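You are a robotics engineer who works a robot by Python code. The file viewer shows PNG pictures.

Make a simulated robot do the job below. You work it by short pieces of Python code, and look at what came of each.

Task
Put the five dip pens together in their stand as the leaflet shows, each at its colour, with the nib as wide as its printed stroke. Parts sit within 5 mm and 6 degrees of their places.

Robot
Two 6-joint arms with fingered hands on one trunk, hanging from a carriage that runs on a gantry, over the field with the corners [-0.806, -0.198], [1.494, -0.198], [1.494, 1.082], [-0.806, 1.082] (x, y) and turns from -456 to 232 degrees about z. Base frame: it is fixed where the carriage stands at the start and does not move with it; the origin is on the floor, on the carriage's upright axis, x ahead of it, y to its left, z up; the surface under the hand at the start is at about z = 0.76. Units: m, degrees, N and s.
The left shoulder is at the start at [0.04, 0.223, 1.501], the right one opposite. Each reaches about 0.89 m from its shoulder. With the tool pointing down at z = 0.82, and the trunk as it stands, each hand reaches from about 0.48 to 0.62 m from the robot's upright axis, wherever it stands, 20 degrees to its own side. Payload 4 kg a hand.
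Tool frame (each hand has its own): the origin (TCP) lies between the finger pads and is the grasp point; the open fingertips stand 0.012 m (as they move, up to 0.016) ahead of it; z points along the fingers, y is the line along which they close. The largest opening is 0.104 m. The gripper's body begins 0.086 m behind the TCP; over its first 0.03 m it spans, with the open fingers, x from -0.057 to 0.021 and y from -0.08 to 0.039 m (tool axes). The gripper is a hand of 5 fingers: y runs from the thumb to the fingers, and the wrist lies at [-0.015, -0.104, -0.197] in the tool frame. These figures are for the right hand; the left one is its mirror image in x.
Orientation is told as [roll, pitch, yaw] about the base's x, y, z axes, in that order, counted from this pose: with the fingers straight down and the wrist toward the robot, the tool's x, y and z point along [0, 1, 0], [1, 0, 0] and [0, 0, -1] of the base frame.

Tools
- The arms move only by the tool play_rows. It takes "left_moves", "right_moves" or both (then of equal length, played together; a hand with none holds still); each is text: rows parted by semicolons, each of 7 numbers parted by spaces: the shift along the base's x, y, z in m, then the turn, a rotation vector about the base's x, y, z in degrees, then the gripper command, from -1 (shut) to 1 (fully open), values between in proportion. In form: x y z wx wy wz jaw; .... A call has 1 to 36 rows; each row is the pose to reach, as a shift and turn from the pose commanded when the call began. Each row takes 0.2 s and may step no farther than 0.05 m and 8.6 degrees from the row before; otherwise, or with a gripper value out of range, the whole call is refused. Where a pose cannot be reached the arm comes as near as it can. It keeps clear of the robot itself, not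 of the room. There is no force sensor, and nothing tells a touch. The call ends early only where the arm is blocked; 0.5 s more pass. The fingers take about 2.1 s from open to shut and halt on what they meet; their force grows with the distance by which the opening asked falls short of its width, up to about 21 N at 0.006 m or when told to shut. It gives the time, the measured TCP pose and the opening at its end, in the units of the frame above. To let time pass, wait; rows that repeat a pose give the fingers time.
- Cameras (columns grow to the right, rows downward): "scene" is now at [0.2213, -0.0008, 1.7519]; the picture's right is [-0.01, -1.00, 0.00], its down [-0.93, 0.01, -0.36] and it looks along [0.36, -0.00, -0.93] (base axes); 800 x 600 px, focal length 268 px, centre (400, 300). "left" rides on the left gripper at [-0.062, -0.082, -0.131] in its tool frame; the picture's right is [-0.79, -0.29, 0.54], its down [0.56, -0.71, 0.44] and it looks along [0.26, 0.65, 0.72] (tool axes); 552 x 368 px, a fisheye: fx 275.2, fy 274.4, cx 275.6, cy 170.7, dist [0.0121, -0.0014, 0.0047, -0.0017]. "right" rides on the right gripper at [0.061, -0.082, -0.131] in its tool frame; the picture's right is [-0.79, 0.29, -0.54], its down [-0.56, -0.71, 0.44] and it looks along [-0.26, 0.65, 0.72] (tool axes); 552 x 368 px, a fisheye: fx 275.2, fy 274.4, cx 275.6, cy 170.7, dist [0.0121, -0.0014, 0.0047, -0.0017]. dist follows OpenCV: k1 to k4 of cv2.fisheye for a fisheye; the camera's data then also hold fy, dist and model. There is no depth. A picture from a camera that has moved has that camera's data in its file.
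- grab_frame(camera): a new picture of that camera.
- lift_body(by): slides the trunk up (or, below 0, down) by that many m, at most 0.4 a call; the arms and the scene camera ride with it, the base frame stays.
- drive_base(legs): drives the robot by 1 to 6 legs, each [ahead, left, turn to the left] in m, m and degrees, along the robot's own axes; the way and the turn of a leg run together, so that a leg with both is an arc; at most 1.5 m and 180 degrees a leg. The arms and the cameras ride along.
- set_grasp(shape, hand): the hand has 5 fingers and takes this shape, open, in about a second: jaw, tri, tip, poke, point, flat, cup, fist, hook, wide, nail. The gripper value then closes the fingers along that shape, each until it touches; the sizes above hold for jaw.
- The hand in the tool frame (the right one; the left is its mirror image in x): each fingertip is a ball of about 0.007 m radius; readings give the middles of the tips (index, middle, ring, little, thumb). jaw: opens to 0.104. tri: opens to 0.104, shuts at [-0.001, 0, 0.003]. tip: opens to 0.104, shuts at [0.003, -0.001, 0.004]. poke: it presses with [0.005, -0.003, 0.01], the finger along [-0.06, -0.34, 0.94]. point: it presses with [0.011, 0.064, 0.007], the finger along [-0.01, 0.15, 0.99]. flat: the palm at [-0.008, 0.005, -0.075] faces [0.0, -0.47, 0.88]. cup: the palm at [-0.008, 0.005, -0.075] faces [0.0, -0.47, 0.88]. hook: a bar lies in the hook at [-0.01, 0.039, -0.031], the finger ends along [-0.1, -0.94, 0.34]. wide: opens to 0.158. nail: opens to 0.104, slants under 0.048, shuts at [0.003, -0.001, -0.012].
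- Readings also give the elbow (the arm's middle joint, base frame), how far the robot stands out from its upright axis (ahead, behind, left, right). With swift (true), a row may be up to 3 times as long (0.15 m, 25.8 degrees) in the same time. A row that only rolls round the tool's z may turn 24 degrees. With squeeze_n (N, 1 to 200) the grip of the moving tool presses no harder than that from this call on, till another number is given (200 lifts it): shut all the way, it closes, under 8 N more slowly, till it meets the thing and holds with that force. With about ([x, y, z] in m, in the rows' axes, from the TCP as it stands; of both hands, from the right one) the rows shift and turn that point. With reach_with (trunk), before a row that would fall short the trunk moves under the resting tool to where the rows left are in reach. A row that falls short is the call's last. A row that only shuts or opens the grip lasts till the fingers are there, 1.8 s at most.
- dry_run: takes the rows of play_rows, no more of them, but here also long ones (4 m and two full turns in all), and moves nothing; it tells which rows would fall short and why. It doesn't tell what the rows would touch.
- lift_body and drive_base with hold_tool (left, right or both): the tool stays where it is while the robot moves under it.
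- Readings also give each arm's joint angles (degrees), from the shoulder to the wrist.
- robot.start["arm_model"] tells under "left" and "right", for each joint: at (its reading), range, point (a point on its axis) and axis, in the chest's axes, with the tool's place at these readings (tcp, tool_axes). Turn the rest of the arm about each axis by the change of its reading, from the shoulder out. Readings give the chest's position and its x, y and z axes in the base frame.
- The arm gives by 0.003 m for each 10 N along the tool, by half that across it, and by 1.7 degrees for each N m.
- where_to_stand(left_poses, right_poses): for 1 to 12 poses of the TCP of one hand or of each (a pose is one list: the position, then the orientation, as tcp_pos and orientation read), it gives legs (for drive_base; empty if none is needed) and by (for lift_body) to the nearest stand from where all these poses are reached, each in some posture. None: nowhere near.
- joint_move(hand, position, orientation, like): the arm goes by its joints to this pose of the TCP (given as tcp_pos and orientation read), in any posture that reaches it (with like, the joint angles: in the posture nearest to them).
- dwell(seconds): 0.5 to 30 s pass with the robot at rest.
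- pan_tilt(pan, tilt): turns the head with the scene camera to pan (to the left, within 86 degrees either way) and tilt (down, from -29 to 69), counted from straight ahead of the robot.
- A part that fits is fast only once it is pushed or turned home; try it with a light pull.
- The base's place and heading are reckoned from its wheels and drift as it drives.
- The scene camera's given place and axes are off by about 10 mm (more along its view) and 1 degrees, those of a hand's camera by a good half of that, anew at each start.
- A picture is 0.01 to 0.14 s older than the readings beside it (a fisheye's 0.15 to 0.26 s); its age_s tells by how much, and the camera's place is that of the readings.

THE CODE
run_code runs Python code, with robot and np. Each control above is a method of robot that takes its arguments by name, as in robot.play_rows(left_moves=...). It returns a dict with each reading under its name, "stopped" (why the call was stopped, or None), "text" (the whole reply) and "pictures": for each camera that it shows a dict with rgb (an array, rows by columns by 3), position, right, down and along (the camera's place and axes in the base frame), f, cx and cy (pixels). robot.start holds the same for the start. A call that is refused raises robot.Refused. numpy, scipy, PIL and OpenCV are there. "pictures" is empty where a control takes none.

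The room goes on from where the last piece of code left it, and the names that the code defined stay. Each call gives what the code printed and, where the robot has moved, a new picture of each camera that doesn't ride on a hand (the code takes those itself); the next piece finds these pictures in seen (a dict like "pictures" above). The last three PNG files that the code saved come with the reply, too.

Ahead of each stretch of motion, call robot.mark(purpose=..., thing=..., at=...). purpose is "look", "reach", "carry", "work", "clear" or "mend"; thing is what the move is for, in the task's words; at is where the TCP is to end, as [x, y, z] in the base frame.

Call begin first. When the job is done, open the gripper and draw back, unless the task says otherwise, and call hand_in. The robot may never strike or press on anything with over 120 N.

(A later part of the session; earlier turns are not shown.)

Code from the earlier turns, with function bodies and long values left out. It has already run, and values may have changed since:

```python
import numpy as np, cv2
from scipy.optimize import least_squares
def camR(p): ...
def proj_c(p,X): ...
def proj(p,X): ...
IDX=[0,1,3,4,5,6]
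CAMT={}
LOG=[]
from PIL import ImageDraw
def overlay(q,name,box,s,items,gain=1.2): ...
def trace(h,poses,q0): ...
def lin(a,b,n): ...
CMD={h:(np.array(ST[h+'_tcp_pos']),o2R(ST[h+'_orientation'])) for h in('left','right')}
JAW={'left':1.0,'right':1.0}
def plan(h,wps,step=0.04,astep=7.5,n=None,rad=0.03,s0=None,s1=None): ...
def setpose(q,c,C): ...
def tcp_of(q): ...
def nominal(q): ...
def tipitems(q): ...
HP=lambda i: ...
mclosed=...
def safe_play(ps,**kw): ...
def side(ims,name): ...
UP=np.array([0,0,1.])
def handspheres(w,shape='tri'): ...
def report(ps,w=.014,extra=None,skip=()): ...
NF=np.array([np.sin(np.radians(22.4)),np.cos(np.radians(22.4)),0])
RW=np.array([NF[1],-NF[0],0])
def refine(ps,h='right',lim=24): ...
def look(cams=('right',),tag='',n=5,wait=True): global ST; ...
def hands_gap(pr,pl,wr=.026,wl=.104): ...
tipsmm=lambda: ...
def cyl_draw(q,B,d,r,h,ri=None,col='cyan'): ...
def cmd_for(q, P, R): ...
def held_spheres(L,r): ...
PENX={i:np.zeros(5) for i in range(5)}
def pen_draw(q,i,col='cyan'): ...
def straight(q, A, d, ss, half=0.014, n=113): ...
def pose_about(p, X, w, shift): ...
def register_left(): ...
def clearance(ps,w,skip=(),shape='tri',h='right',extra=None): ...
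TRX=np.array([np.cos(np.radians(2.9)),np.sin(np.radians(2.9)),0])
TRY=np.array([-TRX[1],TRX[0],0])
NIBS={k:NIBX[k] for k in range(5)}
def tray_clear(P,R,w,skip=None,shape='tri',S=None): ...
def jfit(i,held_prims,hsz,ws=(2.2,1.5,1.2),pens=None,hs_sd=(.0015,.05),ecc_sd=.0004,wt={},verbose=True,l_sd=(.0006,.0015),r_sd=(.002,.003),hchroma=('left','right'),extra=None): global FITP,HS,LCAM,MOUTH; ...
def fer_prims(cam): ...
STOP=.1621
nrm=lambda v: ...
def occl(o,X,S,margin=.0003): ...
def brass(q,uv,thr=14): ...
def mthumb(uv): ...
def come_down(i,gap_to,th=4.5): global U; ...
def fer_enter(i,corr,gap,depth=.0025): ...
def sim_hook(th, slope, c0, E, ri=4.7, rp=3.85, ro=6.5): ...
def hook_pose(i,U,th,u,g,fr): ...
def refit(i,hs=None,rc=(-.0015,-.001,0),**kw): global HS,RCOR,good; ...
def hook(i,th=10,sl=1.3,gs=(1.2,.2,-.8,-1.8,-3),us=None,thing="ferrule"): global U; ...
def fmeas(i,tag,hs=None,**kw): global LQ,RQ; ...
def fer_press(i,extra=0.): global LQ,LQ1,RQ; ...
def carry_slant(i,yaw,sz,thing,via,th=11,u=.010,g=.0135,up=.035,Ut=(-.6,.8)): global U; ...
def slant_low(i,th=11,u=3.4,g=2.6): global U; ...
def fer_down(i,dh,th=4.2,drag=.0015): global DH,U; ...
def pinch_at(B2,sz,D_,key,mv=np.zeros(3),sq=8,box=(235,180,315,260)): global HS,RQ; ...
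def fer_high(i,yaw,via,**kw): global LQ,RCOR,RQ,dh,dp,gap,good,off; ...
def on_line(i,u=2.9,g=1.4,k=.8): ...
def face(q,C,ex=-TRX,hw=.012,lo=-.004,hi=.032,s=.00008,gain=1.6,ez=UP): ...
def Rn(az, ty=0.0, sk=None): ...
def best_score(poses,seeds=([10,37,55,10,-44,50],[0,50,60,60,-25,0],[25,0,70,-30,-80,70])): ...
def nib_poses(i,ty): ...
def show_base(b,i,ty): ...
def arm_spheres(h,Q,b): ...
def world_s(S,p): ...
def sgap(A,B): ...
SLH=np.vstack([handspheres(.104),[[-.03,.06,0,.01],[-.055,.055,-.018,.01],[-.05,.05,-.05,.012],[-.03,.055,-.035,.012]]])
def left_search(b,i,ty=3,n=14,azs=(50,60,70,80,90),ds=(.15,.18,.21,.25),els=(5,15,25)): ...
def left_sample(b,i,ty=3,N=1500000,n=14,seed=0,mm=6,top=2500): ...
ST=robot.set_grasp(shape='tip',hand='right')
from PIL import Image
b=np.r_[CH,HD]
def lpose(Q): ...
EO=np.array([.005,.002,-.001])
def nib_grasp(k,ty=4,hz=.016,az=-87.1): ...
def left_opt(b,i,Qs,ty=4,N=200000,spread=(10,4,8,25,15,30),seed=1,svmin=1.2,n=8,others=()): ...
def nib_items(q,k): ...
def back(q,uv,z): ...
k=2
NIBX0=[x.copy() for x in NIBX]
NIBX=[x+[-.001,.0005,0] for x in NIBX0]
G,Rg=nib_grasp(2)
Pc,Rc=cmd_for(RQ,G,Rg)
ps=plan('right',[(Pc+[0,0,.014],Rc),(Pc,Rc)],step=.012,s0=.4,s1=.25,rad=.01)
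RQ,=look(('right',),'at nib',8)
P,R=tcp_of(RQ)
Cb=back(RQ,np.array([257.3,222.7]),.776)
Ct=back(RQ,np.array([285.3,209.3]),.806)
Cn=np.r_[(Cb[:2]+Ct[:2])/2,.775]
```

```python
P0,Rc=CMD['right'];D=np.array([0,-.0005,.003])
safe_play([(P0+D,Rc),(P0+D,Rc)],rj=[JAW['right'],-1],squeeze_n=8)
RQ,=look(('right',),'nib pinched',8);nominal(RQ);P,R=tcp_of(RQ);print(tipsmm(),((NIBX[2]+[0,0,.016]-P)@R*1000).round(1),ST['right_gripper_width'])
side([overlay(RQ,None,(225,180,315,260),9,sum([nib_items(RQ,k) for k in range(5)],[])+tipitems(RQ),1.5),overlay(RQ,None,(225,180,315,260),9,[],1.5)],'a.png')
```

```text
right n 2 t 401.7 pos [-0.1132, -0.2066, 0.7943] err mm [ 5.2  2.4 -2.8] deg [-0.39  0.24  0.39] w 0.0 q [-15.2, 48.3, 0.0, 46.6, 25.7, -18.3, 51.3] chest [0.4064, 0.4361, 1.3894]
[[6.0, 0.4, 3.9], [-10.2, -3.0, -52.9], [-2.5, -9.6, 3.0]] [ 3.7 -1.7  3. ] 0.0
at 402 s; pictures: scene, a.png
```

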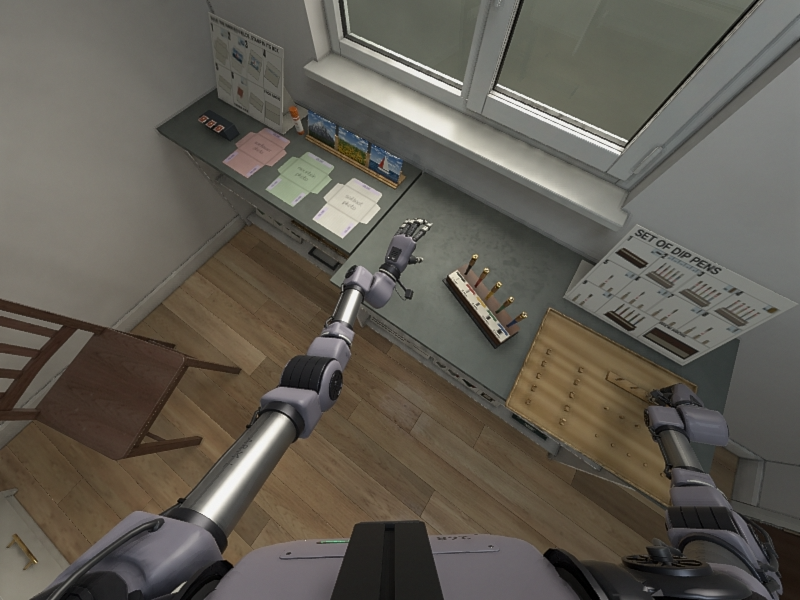

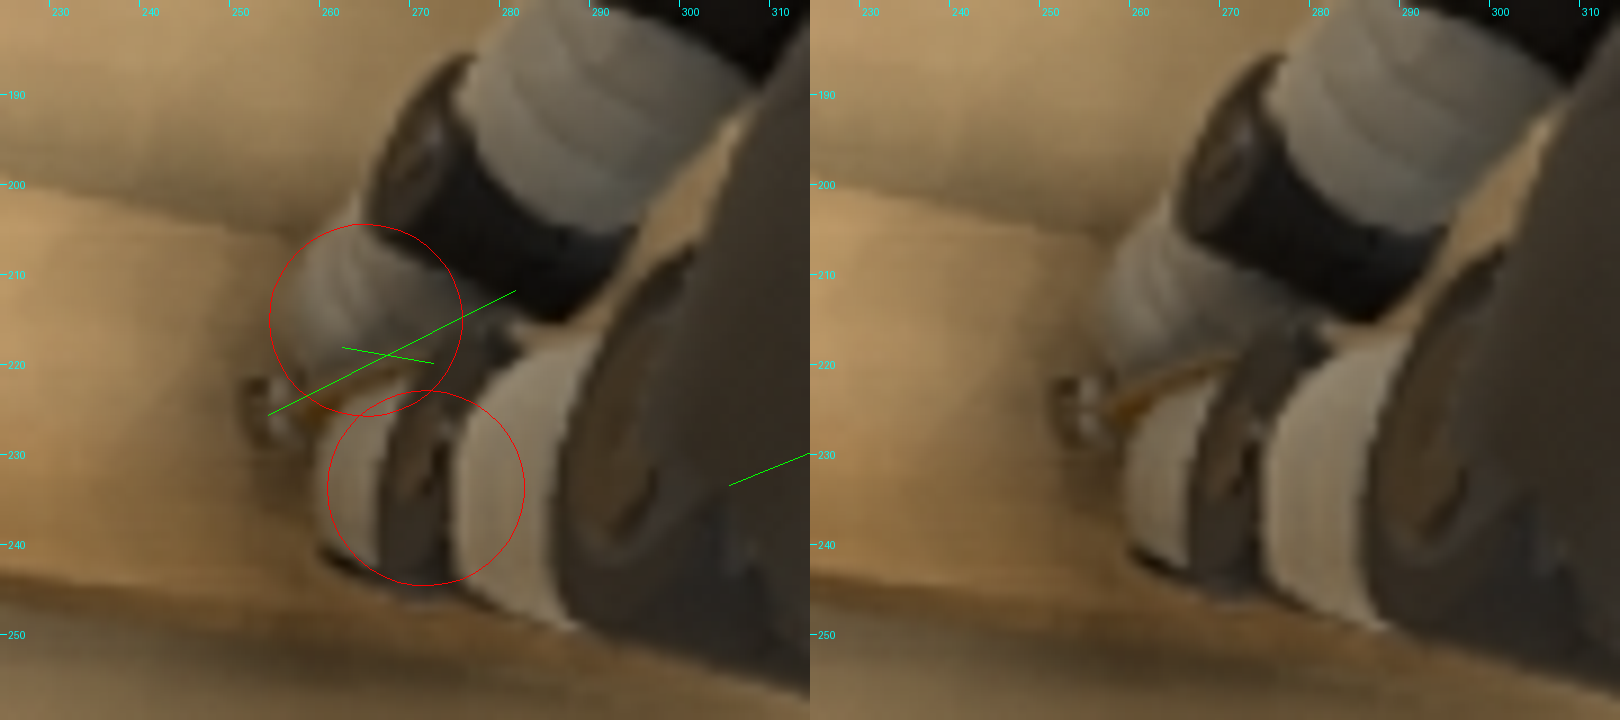

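```python
RQN2=RQ;P0,Rc=CMD['right']
robot.mark(purpose="carry",thing="1 mm nib",at=list(HP(0)+[0,0,STOP-.04+.0195]))
safe_play([(P0+[0,-.0007*min(1,z/.005),z],Rc) for z in(.002,.006,.012,.02,.03,.038)])
RQ,LQ=look(('right','left'),'nib lifted',10);nominal(RQ);nominal(LQ);P,R=tcp_of(RQ);print(tipsmm(),ST['right_gripper_width'])
side([overlay(RQ,None,(225,185,300,255),10.5,sum([nib_items(RQ,k) for k in range(5)],[])+tipitems(RQ),1.5),overlay(RQ,None,(225,185,300,255),10.5,[],1.5)],'a.png')
```

```text
right n 6 t 403.9 pos [-0.1124, -0.207, 0.8318] err mm [ 6.   2.7 -3.3] deg [-0.39  0.24  0.39] w 0.0 q [-27.0, 54.8, 0.0, 58.7, 22.4, -21.3, 66.2] chest [0.4064, 0.4363, 1.3894]
[[6.4, 1.1, 3.6], [-10.3, -2.1, -58.6], [-1.0, -10.2, 2.9]] 0.0
at 404 s; pictures: scene, a.png
```

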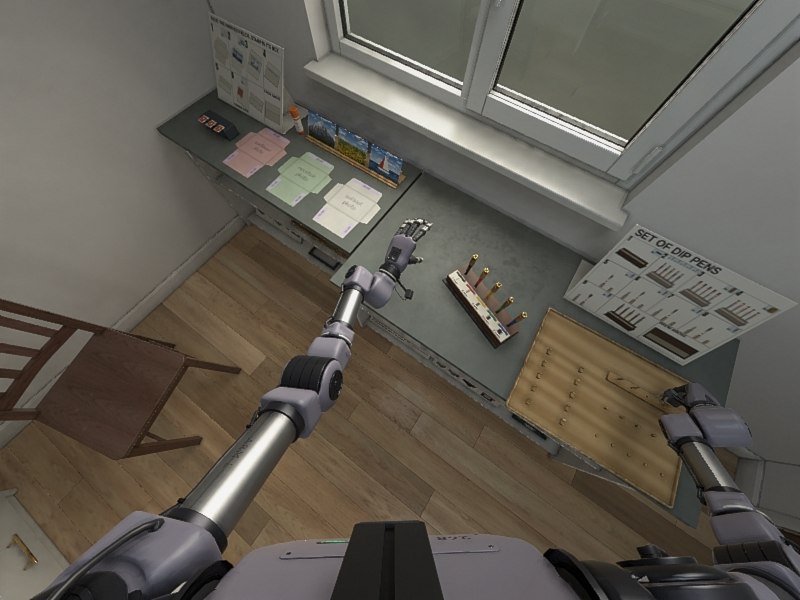

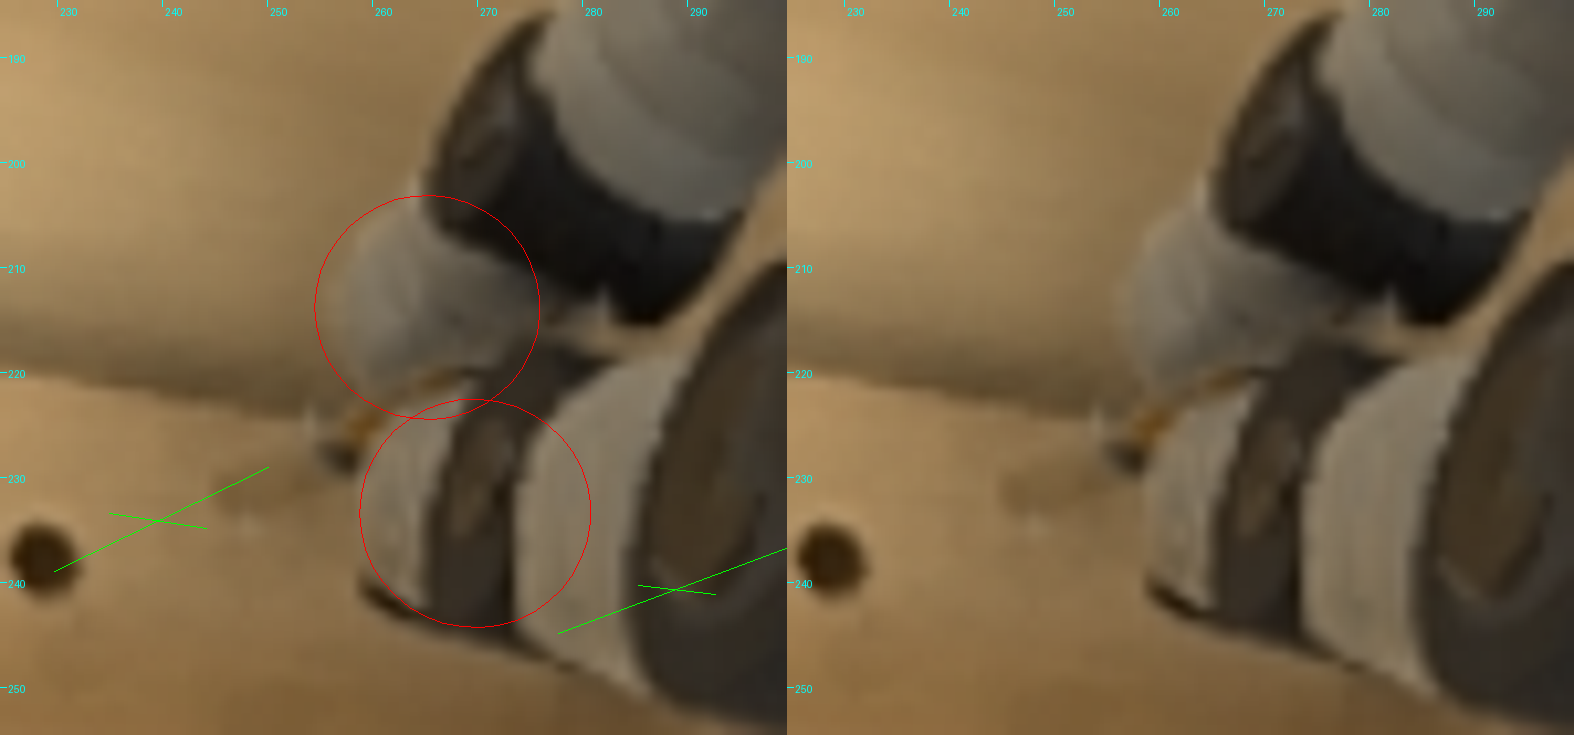

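```python
def enh(q,box,s,items=[],lo=None,hi=None):
    a=q['rgb'].astype(float);c=a[box[1]:box[3],box[0]:box[2]];lo=np.percentile(c,1,axis=(0,1)) if lo is None else lo;hi=np.percentile(c,99.5,axis=(0,1)) if hi is None else hi
    q2=dict(q);q2['rgb']=np.clip((a-lo)/(hi-lo)*255,0,255);return overlay(q2,None,box,s,items,1)
RQN3=RQ;c=RQ['rgb'][226:238,238:252].reshape(-1,3).mean(0)
side([enh(RQ,(236,214,266,242),26,lo=c*.72,hi=c*1.15),enh(RQ,(236,214,266,242),26)],'a.png')
print(proj(LQ,P))
```

```text
[[735.999  113.9541]]
at 404 s; pictures: a.png
```

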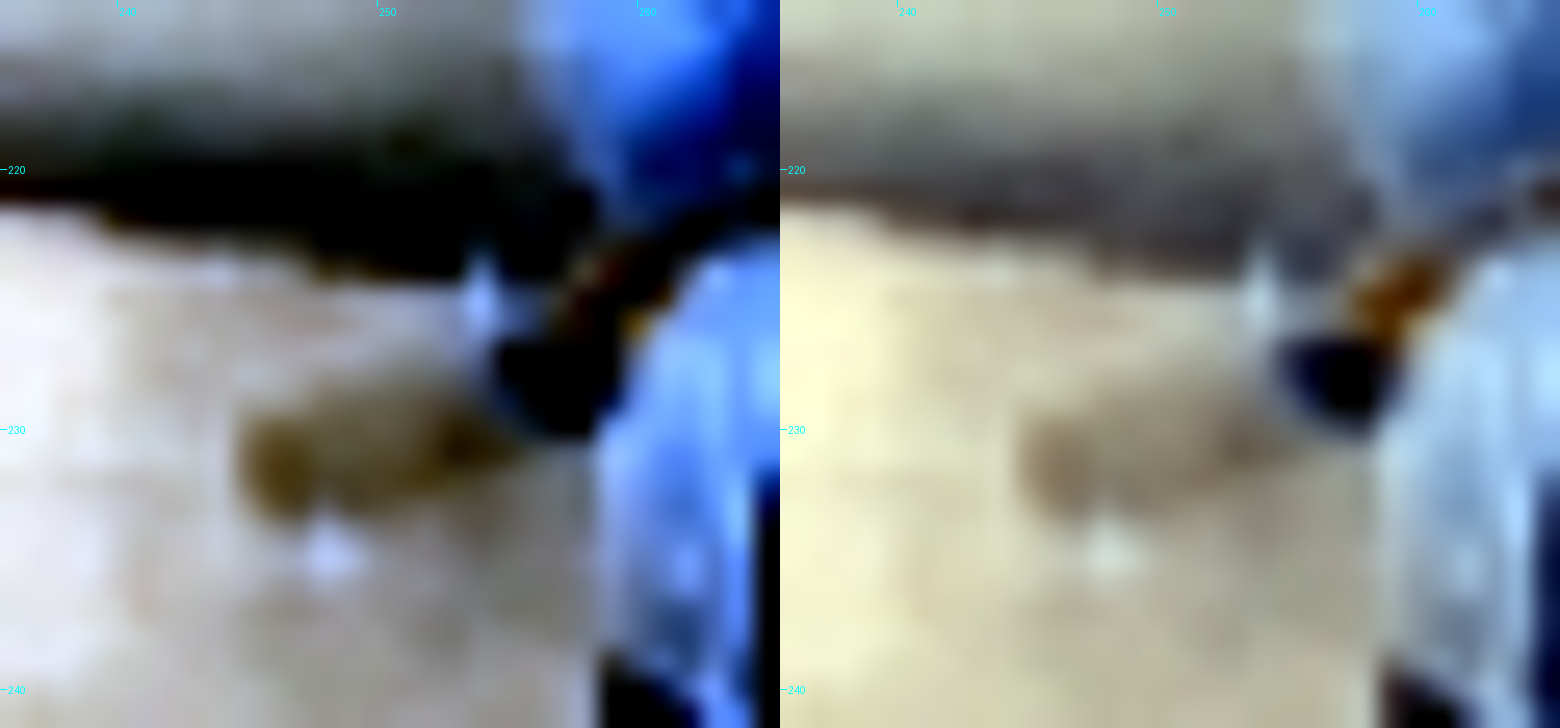

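```python
def ray_tool(uv,z):
    c,Cm=CAMT['right'];f=lambda xy:proj_c(RQ,((np.r_[xy,z]-c)@Cm)[None])[0]-uv
    return np.r_[least_squares(f,[0,0.],x_scale=1e-3).x,z]
Rg2=tcp_of(RQN2)[1];ax_t=Rg2.T@UP;print(ax_t,ray_tool([254.2,225.5],.018)*1000,ray_tool([257,226.],.0158)*1000,[ray_tool([247.3,230.7],z)*1000 for z in(.027,.029,.031)])
HS=(ray_tool([247.3,230.7],.029),ax_t);NIBH=.031
def nib_carry(i,g=.017,ty=4,az=-112.4,dry=False):
    P0,R0_=CMD['right'];Re=Rn(az,ty);Pe=HP(i)+[0,0,STOP-.04+g]-Re@HS[0]-EO
    W=[(np.array([P0[0]+.06,-.222,.895]),Rn(-95,ty)),(np.array([.17,-.235,.965]),Rn(-106,ty)),(np.array([min(.33,Pe[0]-.05),min(-.2,Pe[1]-.02),.992]),Rn(-110,ty)),(Pe+[-.025,-.004,.014],Re),(Pe,Re)]
    ps=refine(plan('right',W,rad=.04,step=.042,s0=.25,s1=.15));ex=held_spheres(.02,.003);cl=clearance(ps,.004,shape='tip',extra=ex);print(cl);report(ps,.004,extra=ex);assert cl.min()>6
    if dry: return ps
    safe_play(ps)
EO=np.array([.006,.002,-.002]);ps=nib_carry(0,dry=True);print(np.array([p[0] for p in ps]).round(3))
```

```text
[-0.061   0.0279 -0.9977] [ 5.227  -2.6355 18.    ] [ 4.0122 -3.0675 15.8   ] [array([ 5.3293, -4.1854, 27.    ]), array([ 4.6377, -3.1449, 29.    ]), array([ 3.9461, -2.1044, 31.    ])]
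[337. 321. 296. 266. 236. 209. 188. 174. 167. 151. 127. 109. 101.  85.  70.  57.  40.  36.  21.  16.]
n 20 pens 16.0 left hand 82 margin 12.0 sv 3.6 maxdq 12.0 end [ 45. -11.  43. -46. -92.  89.]
[[-0.111 -0.211  0.842]
 [-0.094 -0.215  0.86 ]
 [-0.065 -0.22   0.887]
 [-0.028 -0.224  0.904]
 [ 0.012 -0.226  0.917]
 [ 0.052 -0.228  0.929]
 [ 0.092 -0.231  0.941]
 [ 0.132 -0.233  0.953]
 [ 0.172 -0.236  0.964]
 [ 0.212 -0.24   0.972]
 [ 0.253 -0.245  0.979]
 [ 0.294 -0.249  0.986]
 [ 0.335 -0.252  0.991]
 [ 0.377 -0.25   0.992]
 [ 0.418 -0.247  0.992]
 [ 0.46  -0.243  0.991]
 [ 0.501 -0.24   0.991]
 [ 0.532 -0.237  0.987]
 [ 0.549 -0.234  0.98 ]
 [ 0.555 -0.234  0.977]]
at 404 s; pictures: none, as the robot has not moved
```

```python
safe_play(ps)
RQ,LQ=look(('right','left'),'nib hover 0',12);nominal(RQ);nominal(LQ);P,R=tcp_of(RQ);print(tipsmm());RQN4,LQN4=RQ,LQ
B,d=P+R@HS[0],R@HS[1];c=proj(LQ,B)[0].astype(int)
it=lambda q:cyl_draw(q,B,d,.002,.011)+pen_draw(q,0)
side([overlay(RQ,None,(215,195,290,265),10.5,it(RQ),1.6),overlay(LQ,None,(c[0]-35,c[1]-45,c[0]+35,c[1]+35),10,it(LQ),1.4)],'a.png')
side([overlay(RQ,None,(215,195,290,265),10.5,[],1.6),overlay(LQ,None,(c[0]-35,c[1]-45,c[0]+35,c[1]+35),10,[],1.4)],'b.png')
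side([overlay(RQ,None,(0,0,552,368),1.5,[],1.4),overlay(LQ,None,(0,0,552,368),1.5,[],1.4)],'c.png')
```

```text
right n 20 t 408.7 pos [0.5617, -0.2301, 0.9753] err mm [ 6.8  3.5 -1.9] deg [-0.43  0.52  0.45] w 0.0 q [45.2, -11.2, 0.0, 41.9, -47.0, -91.2, 89.5] chest [0.4064, 0.4363, 1.3894]
[[6.4, 1.1, 3.6], [-10.3, -2.1, -58.6], [-1.2, -9.1, 3.5]]
at 409 s; pictures: scene, a.png, b.png, c.png
```

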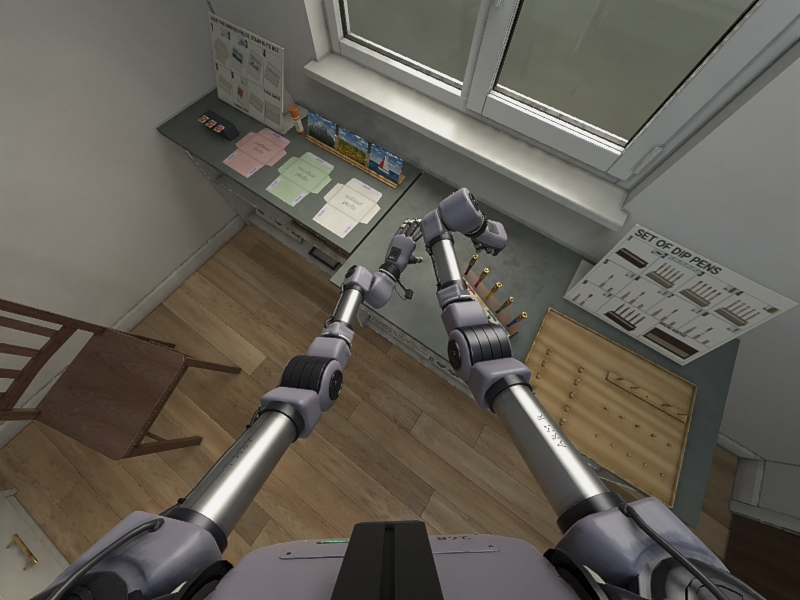

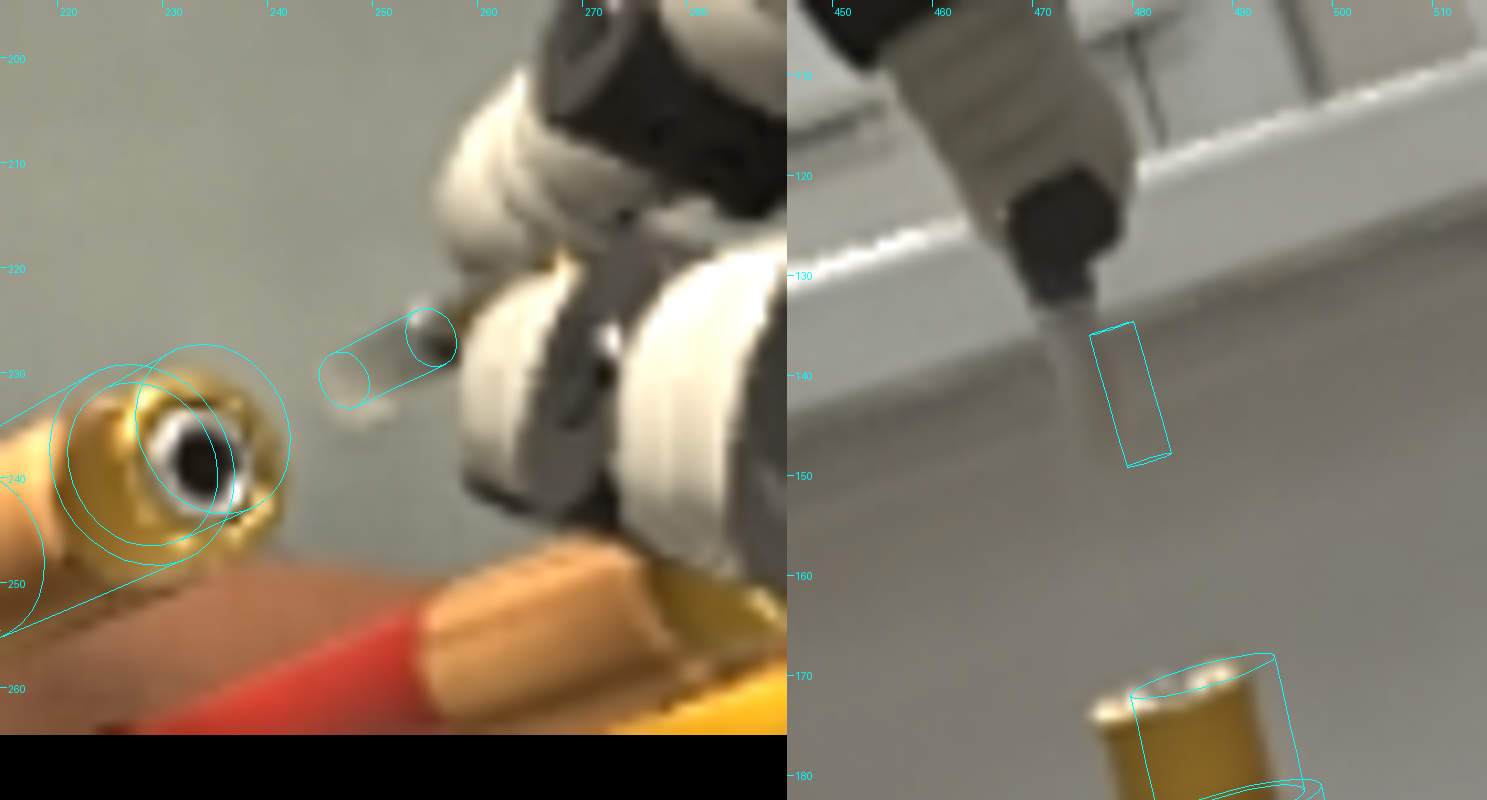

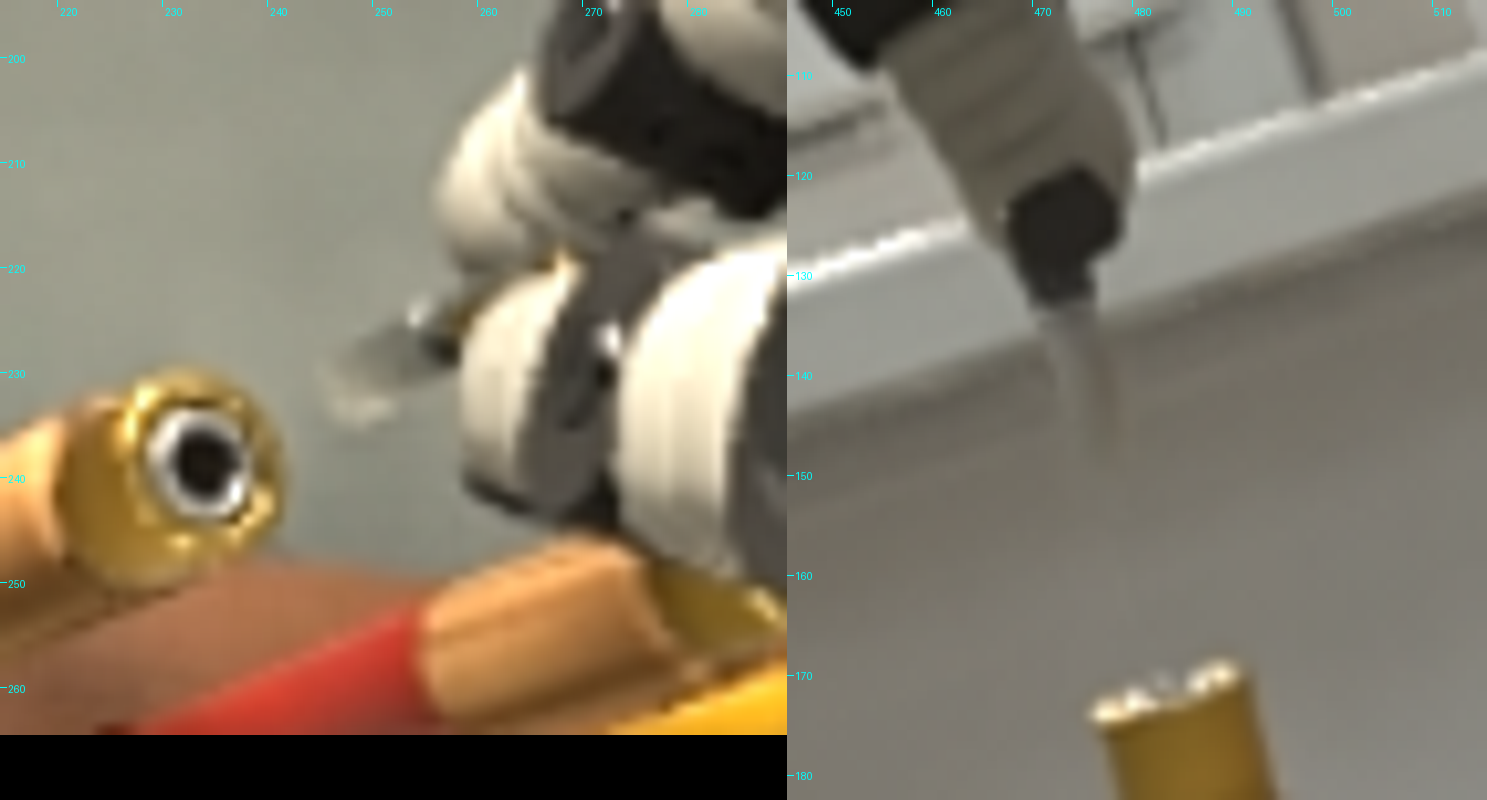

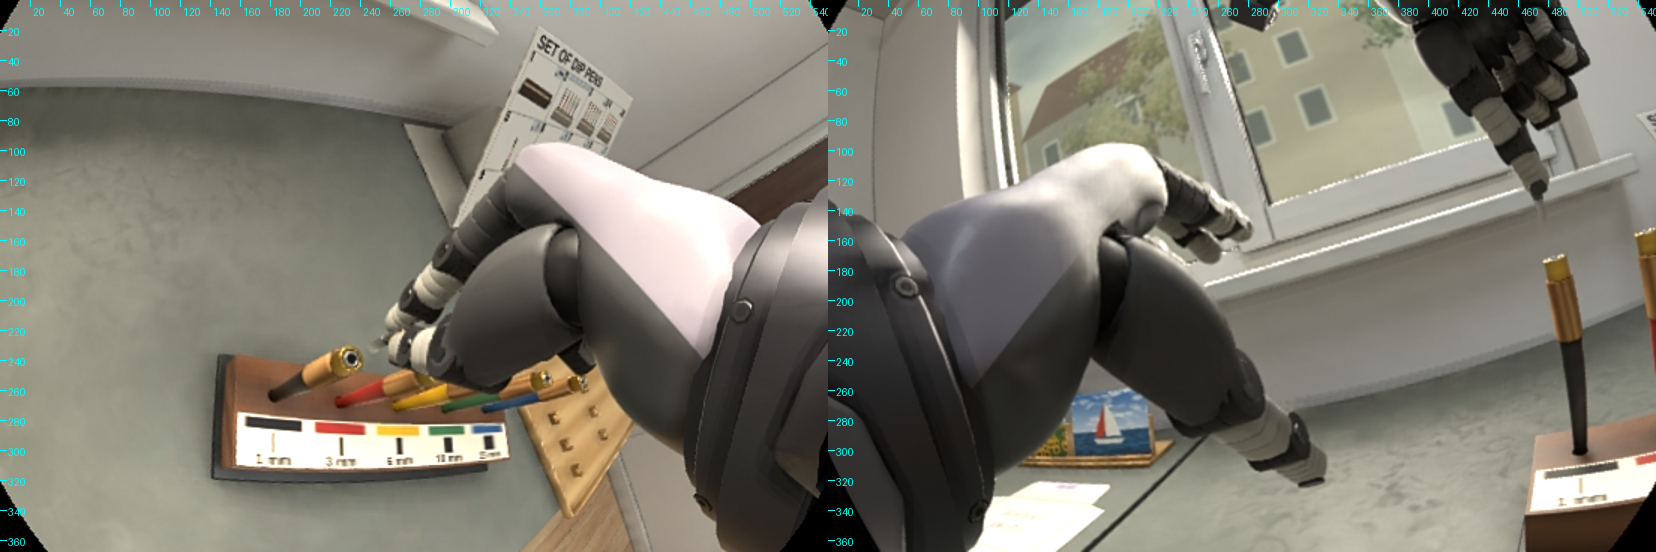

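```python
print(type(LOG),len(LOG));print([(q['cam'],q.get('tag')) for q in LOG[-10:]])
LB=[q for q in LOG[-10:] if q['cam']=='left' and q.get('tag') in('above nib','nib lifted')];LBG=np.mean([q['rgb'] for q in LB],0)
def ratio(q,bg,box,s,k=6,items=[]):
    a=(q['rgb']+4)/(bg+4);c=a[box[1]:box[3],box[0]:box[2]];m=np.median(c,axis=(0,1));q2=dict(q);q2['rgb']=np.clip(128+(a/m-1)*128*k,0,255);return overlay(q2,None,box,s,items,1)
bx=(460,122,495,160);cL=LQ['rgb'][138:150,465:485].reshape(-1,3).mean(0);cR=RQ['rgb'][222:228,240:248].reshape(-1,3).mean(0)
side([ratio(LQ,LBG,bx,20),enh(LQ,bx,20,lo=cL*.8,hi=cL*1.25)],'a.png')
side([enh(RQ,(236,214,266,242),26,lo=cR*.55,hi=cR*1.3)],'b.png')
```

```text
<class 'list'> 353
[('right', 'start nibs'), ('left', 'start nibs'), ('right', 'above nib'), ('left', 'above nib'), ('right', 'at nib'), ('right', 'nib pinched'), ('right', 'nib lifted'), ('left', 'nib lifted'), ('right', 'nib hover 0'), ('left', 'nib hover 0')]
at 409 s; pictures: a.png, b.png
```

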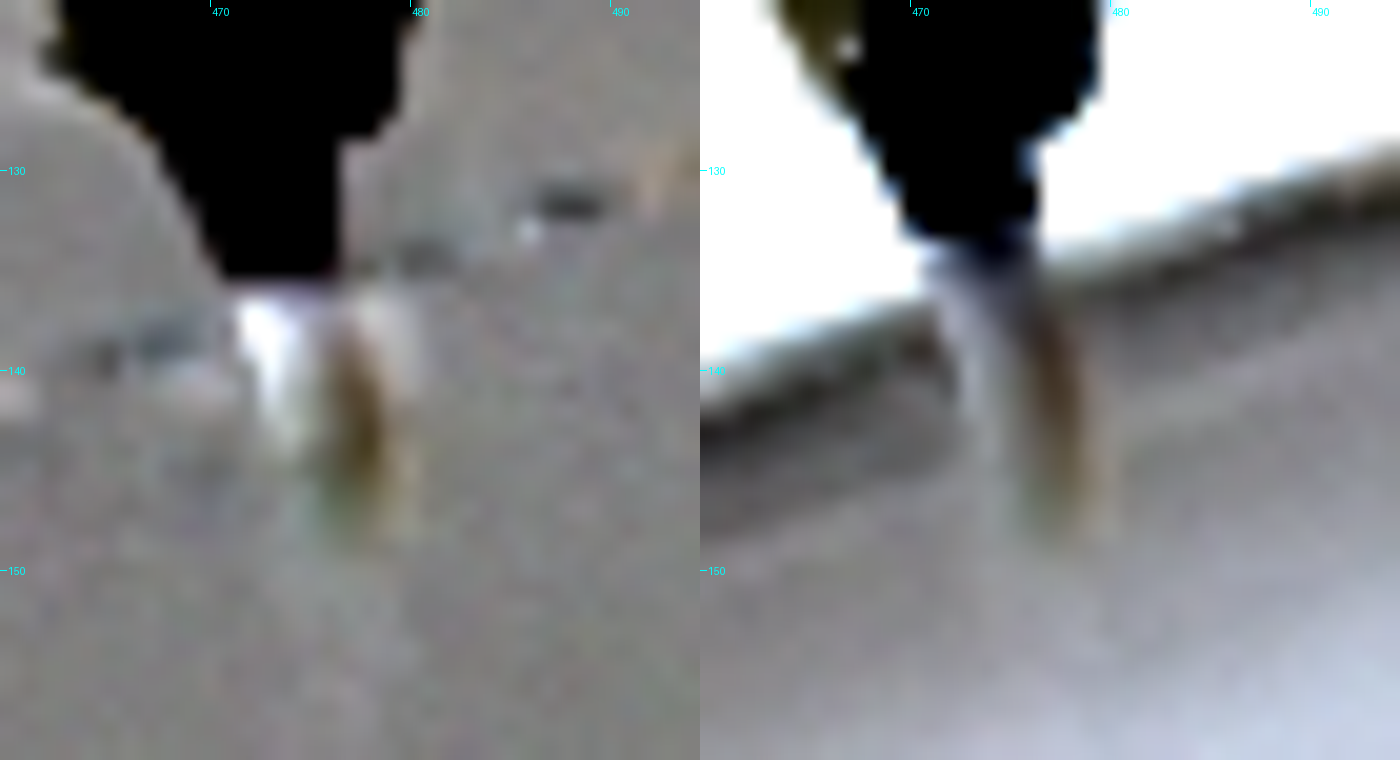

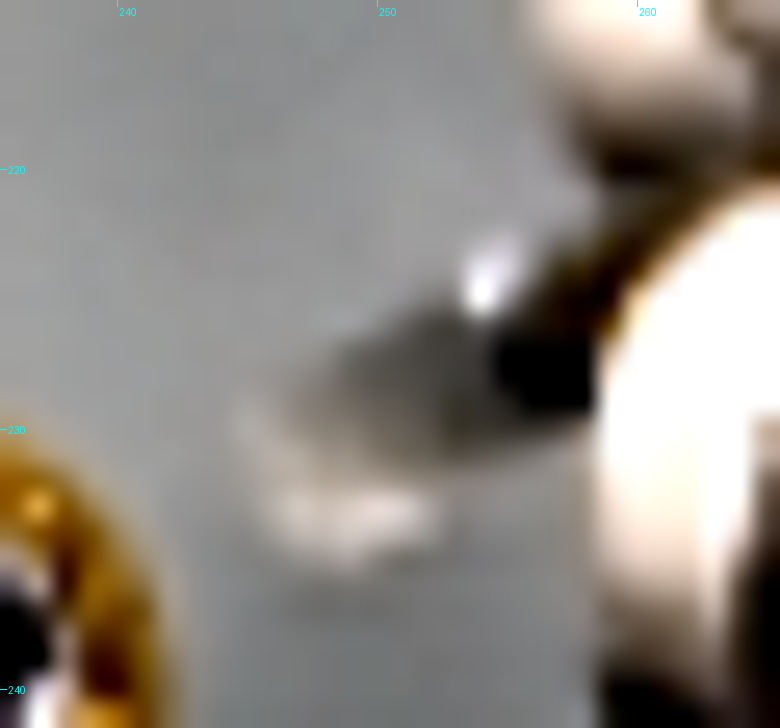

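```python
import cv2
mclosed_tri=mclosed.copy()
mclosed=np.zeros((368,552),np.uint8);cv2.fillPoly(mclosed,[np.array([(254,214),(257,202),(263,198),(266,187),(290,150),(335,108),(345,90),(552,90),(552,368),(455,368),(452,305),(420,282),(392,246),(345,258),(320,262),(288,253),(272,248),(257,244),(256,232),(252,234),(246,237),(242,230),(246,225),(252,220)])],1)
RQ,LQ=look(('right','left'),'nib hover 0',30);nominal(RQ);nominal(LQ);LCAM=(LQ['position'].copy(),camR(LQ));RCOR=np.array([0.,0,0])
for k in range(5): PENX[k]=np.zeros(5)
jfit(0,None,None,ws=(4.5,3,2,1.4,1.2),pens=[0,1,2,3,4],l_sd=(.003,.006),wt={},ecc_sd=.0002)
print({k:np.round(v*1000,1) for k,v in FITP[0].items()})
side([overlay(RQ,None,(170,215,330,285),5.5,sum([pen_draw(RQ,i) for i in range(5)],[]),1.3),overlay(LQ,None,(460,140,552,310),4.4,sum([pen_draw(LQ,i) for i in range(2)],[]),1.3)],'a.png')
```

```text
{'r': array([-0.4, -2.8,  0.3, -1.9, -0.9,  1.5]), 'l': array([ 0.3,  0.1,  0.9,  3.9, 14. , -0.2]), 'h': array([ 0., -0.,  0.,  0.,  0.]), 'e': array([0.4, 0.8]), 'st': array([0.]), 'p0': array([ 0.2, -0.9, 17.6,  1.1,  0.6]), 'p1': array([ -0.3,   0.6,  20.8, -12.7,  -0.7]), 'p2': array([  0.1,   1.4,   6. , -57.1,  -0. ]), 'p3': array([-0.2, -0.8,  7. , -3.8,  0. ]), 'p4': array([ 0.3,  0.1, 16.6, -8.8,  0. ])}
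at 409 s; pictures: a.png
```

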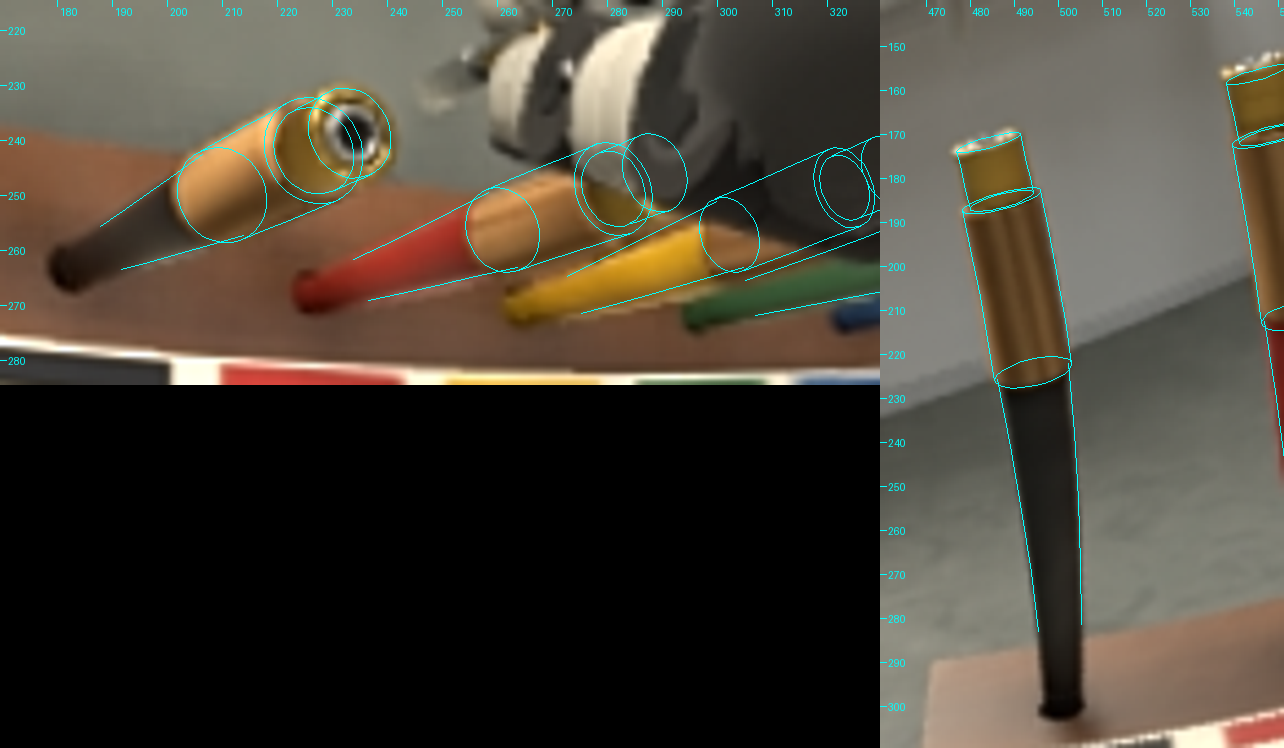

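```python
RQN5,LQN5=RQ,LQ
def tri2(qs,uvs,X0):
    s=least_squares(lambda X:np.concatenate([proj(q,X)[0]-uv for q,uv in zip(qs,uvs)]),X0,x_scale=1e-3);return s.x,s.fun
P,R=RQ['T']
Bq,rs=tri2([RQ,LQ],[(248.0,231.5),(476.8,148.3)],P);Tq,rs2=tri2([RQ,LQ],[(257,226),(473.4,133.5)],P);Mq,rs3=tri2([RQ,LQ],[(233.8,238.5),(483.3,171.7)],P)
print(Bq,rs,Tq,rs2,Mq,rs3,MOUTH);print((Bq-P)@R*1000,(Tq-P)@R*1000,np.linalg.norm(Tq-Bq),np.degrees(nrm(Tq-Bq)[:2]))
def sview(q,B,d,lo=-.005,hi=.024,half=.007,s=.00004,rng=None,bg=None,k=5,marks=(.0026,)):
    q2=dict(q)
    if bg is not None:
        a=(q['rgb']+4)/(bg+4);c=proj(q,B)[0].astype(int);m=np.median(a[c[1]-15:c[1]+15,c[0]-25:c[0]+25],axis=(0,1));q2['rgb']=128+(a/m-1)*128*k
    t,S_=straight(q2,B,d,np.arange(hi,lo,-s),half=half,n=int(2*half/s)+1)
    if bg is None: m=np.median(S_[-int(.012/s):].reshape(-1,3),0);S_=(S_/m-1)*128*k+128
    a=Image.fromarray(np.clip(S_,0,255).astype(np.uint8));D_=ImageDraw.Draw(a)
    for z in np.arange(-.004,hi,.002):
        y=(hi-z)/s;D_.text((0,y-5),'%d'%round(z*1000),fill='cyan')
        for r in (0,)+marks+tuple(-m_ for m_ in marks): x=(half+r)/s;D_.line([x,y-2,x,y+2],fill='cyan');D_.line([x-2,y,x+2,y],fill='cyan')
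    return a
dq=nrm(Tq-Bq);setpose(RQN3,*(lambda P,R:(P+R@CAMT['right'][0],R@CAMT['right'][1]))(P,R))
side([sview(LQ,Bq,dq,bg=LBG,k=6),sview(LQ,Bq,dq,k=1.3),sview(RQ,Bq,dq,k=2.5,lo=-.008,hi=.021),sview(RQN3,Bq,dq,k=4,lo=-.008,hi=.021)],'a.png')
```

```text
[ 0.5671 -0.233   0.9492] [-1.1791  0.0476  0.9953 -1.0025] [ 0.5667 -0.2335  0.9613] [-0.6928  0.0176  0.5857 -0.6482] [ 0.5671 -0.2328  0.9291] [-0.537   0.034   0.4482 -0.3918] [ 0.5668 -0.2328  0.9294]
[ 5.7846 -5.5119 25.9496] [ 5.1785 -4.4113 13.9339] 0.012081245896693779 [-1.8655 -2.5061]
at 409 s; pictures: a.png
```

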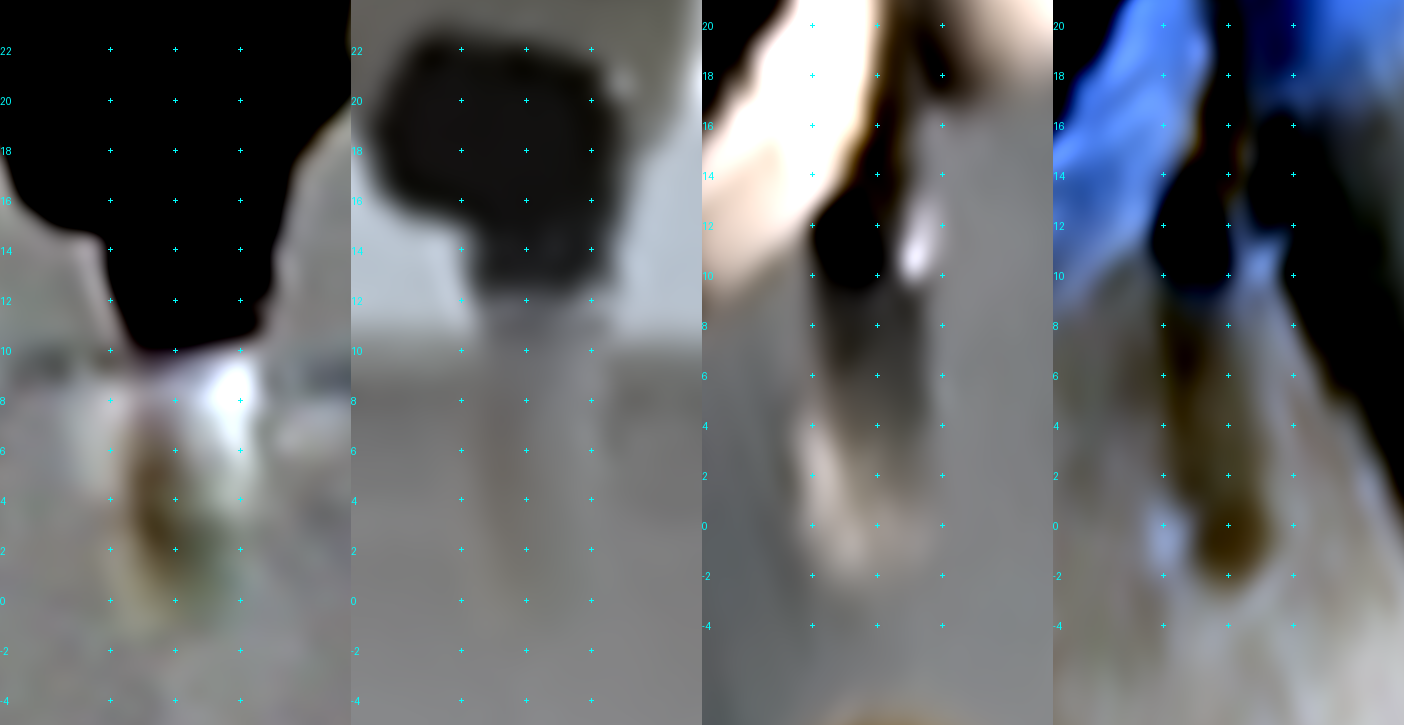

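```python
print(NF,RW)
P,R=RQ['T'];B=P+R@HS[0];d=R@HS[1]
for name,Uv in(('+NF',NF),('-NF',-NF),('+RW',RW),('-RW',-RW),('away from cam',nrm(R@[-.6,.8,0]*[1,1,0]))):
    Uv=nrm(np.r_[Uv[:2],0]);w=np.cross(d,nrm(UP+Uv*np.tan(np.radians(13))));p=pose_about(CMD['right'],B,w,[0,0,-.015]) if 'cmd' in RQ else None
    T=trace('right',lin(CMD['right'],p,4),ST['right_joint angles'])[-1];cpos=p[0]+p[1]@CAMT['right'][0]-B
    print(name,T.round(1),hands_gap(p,CMD['left'],.004),clearance([p],.004,shape='tip',skip=(0,)),'cam az/el',np.degrees(np.arctan2(cpos[1],cpos[0])).round(),np.degrees(np.arcsin(nrm(cpos)[2])).round(),round(sgap(np.vstack([world_s(SLH,CMD['left']),arm_spheres('left',np.array(ST['left_joint angles'])[IDX],b)]),np.vstack([world_s(handspheres(.004,'tip'),p),arm_spheres('right',T[:6],b)]))))
```

```text
[0.3811 0.9245 0.    ] [ 0.9245 -0.3811  0.    ]
+NF [ 40.1 -13.4  41.5 -60.3 -86.2  98.6   0.    7.3   6.5  -1. ] 43 [43.] cam az/el 20.0 46.0 43
-NF [ 52.7  -6.4  31.6 -30.6 -91.5  85.4   0.   16.6   4.4  -1. ] 97 [44.] cam az/el -14.0 59.0 97
+RW [ 63.2 -11.    2.  -47.5 -85.2 100.   15.1 -15.1   0.    1. ] 39 [48.] cam az/el -0.0 41.0 39
-RW [ 35.1  -9.3  59.9 -40.1 -86.2  89.1   0.   10.9   9.3  -1. ] 104 [39.] cam az/el 21.0 65.0 104
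away from cam [ 38.9  -7.3  56.3 -33.1 -89.7  86.1   0.   15.7   8.7  -1. ] 112 [40.] cam az/el 6.0 68.0 112
at 409 s; pictures: none, as the robot has not moved
```

```python
U=-NF.copy();V=np.cross(UP,U)
P,R=RQ['T'];B=Bq-dq*.001;HS=((B-P)@R,nrm(R.T@nrm(dq+R@HS[1])));d=R@HS[1];print(HS,np.degrees(d[:2]))
w=np.cross(d,nrm(UP+U*np.tan(np.radians(13))));w*=np.arcsin(np.linalg.norm(w))/np.linalg.norm(w)
tg=Mq+[0,0,.009]-U*.0085
ps=[pose_about(RQ['cmd'],B,w*a,(tg-B)+(UP-U*.9)*e) for a,e in((.35,.007),(.8,.005),(1,.002),(1,0))];safe_play(ps)
RQ,LQ=look(('right','left'),'nib mid 0',30);nominal(RQ);register_left();print(tipsmm())
c=proj(LQ,tg)[0].astype(int);bx=(c[0]-22,c[1]-32,c[0]+22,c[1]+22)
side([overlay(RQ,None,(228,208,278,258),14,[],1.6),overlay(LQ,None,bx,13,[],1.5)],'a.png');side([ratio(LQ,LBG,bx,13,5)],'b.png')
```

```text
(array([ 0.0058, -0.0056,  0.0269]), array([-0.0556,  0.0595, -0.9967])) [-0.7787 -1.0244]
right n 4 t 410.4 pos [0.5639, -0.2287, 0.9647] err mm [ 7.8  2.1 -1.3] deg [-0.37  0.32  0.29] w 0.0 q [50.7, -8.3, 0.0, 34.9, -34.0, -92.9, 85.9] chest [0.4064, 0.4362, 1.3894]
[[6.4, 1.1, 3.6], [-10.3, -2.1, -58.6], [-1.2, -9.1, 3.5]]
at 411 s; pictures: scene, a.png, b.png
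```

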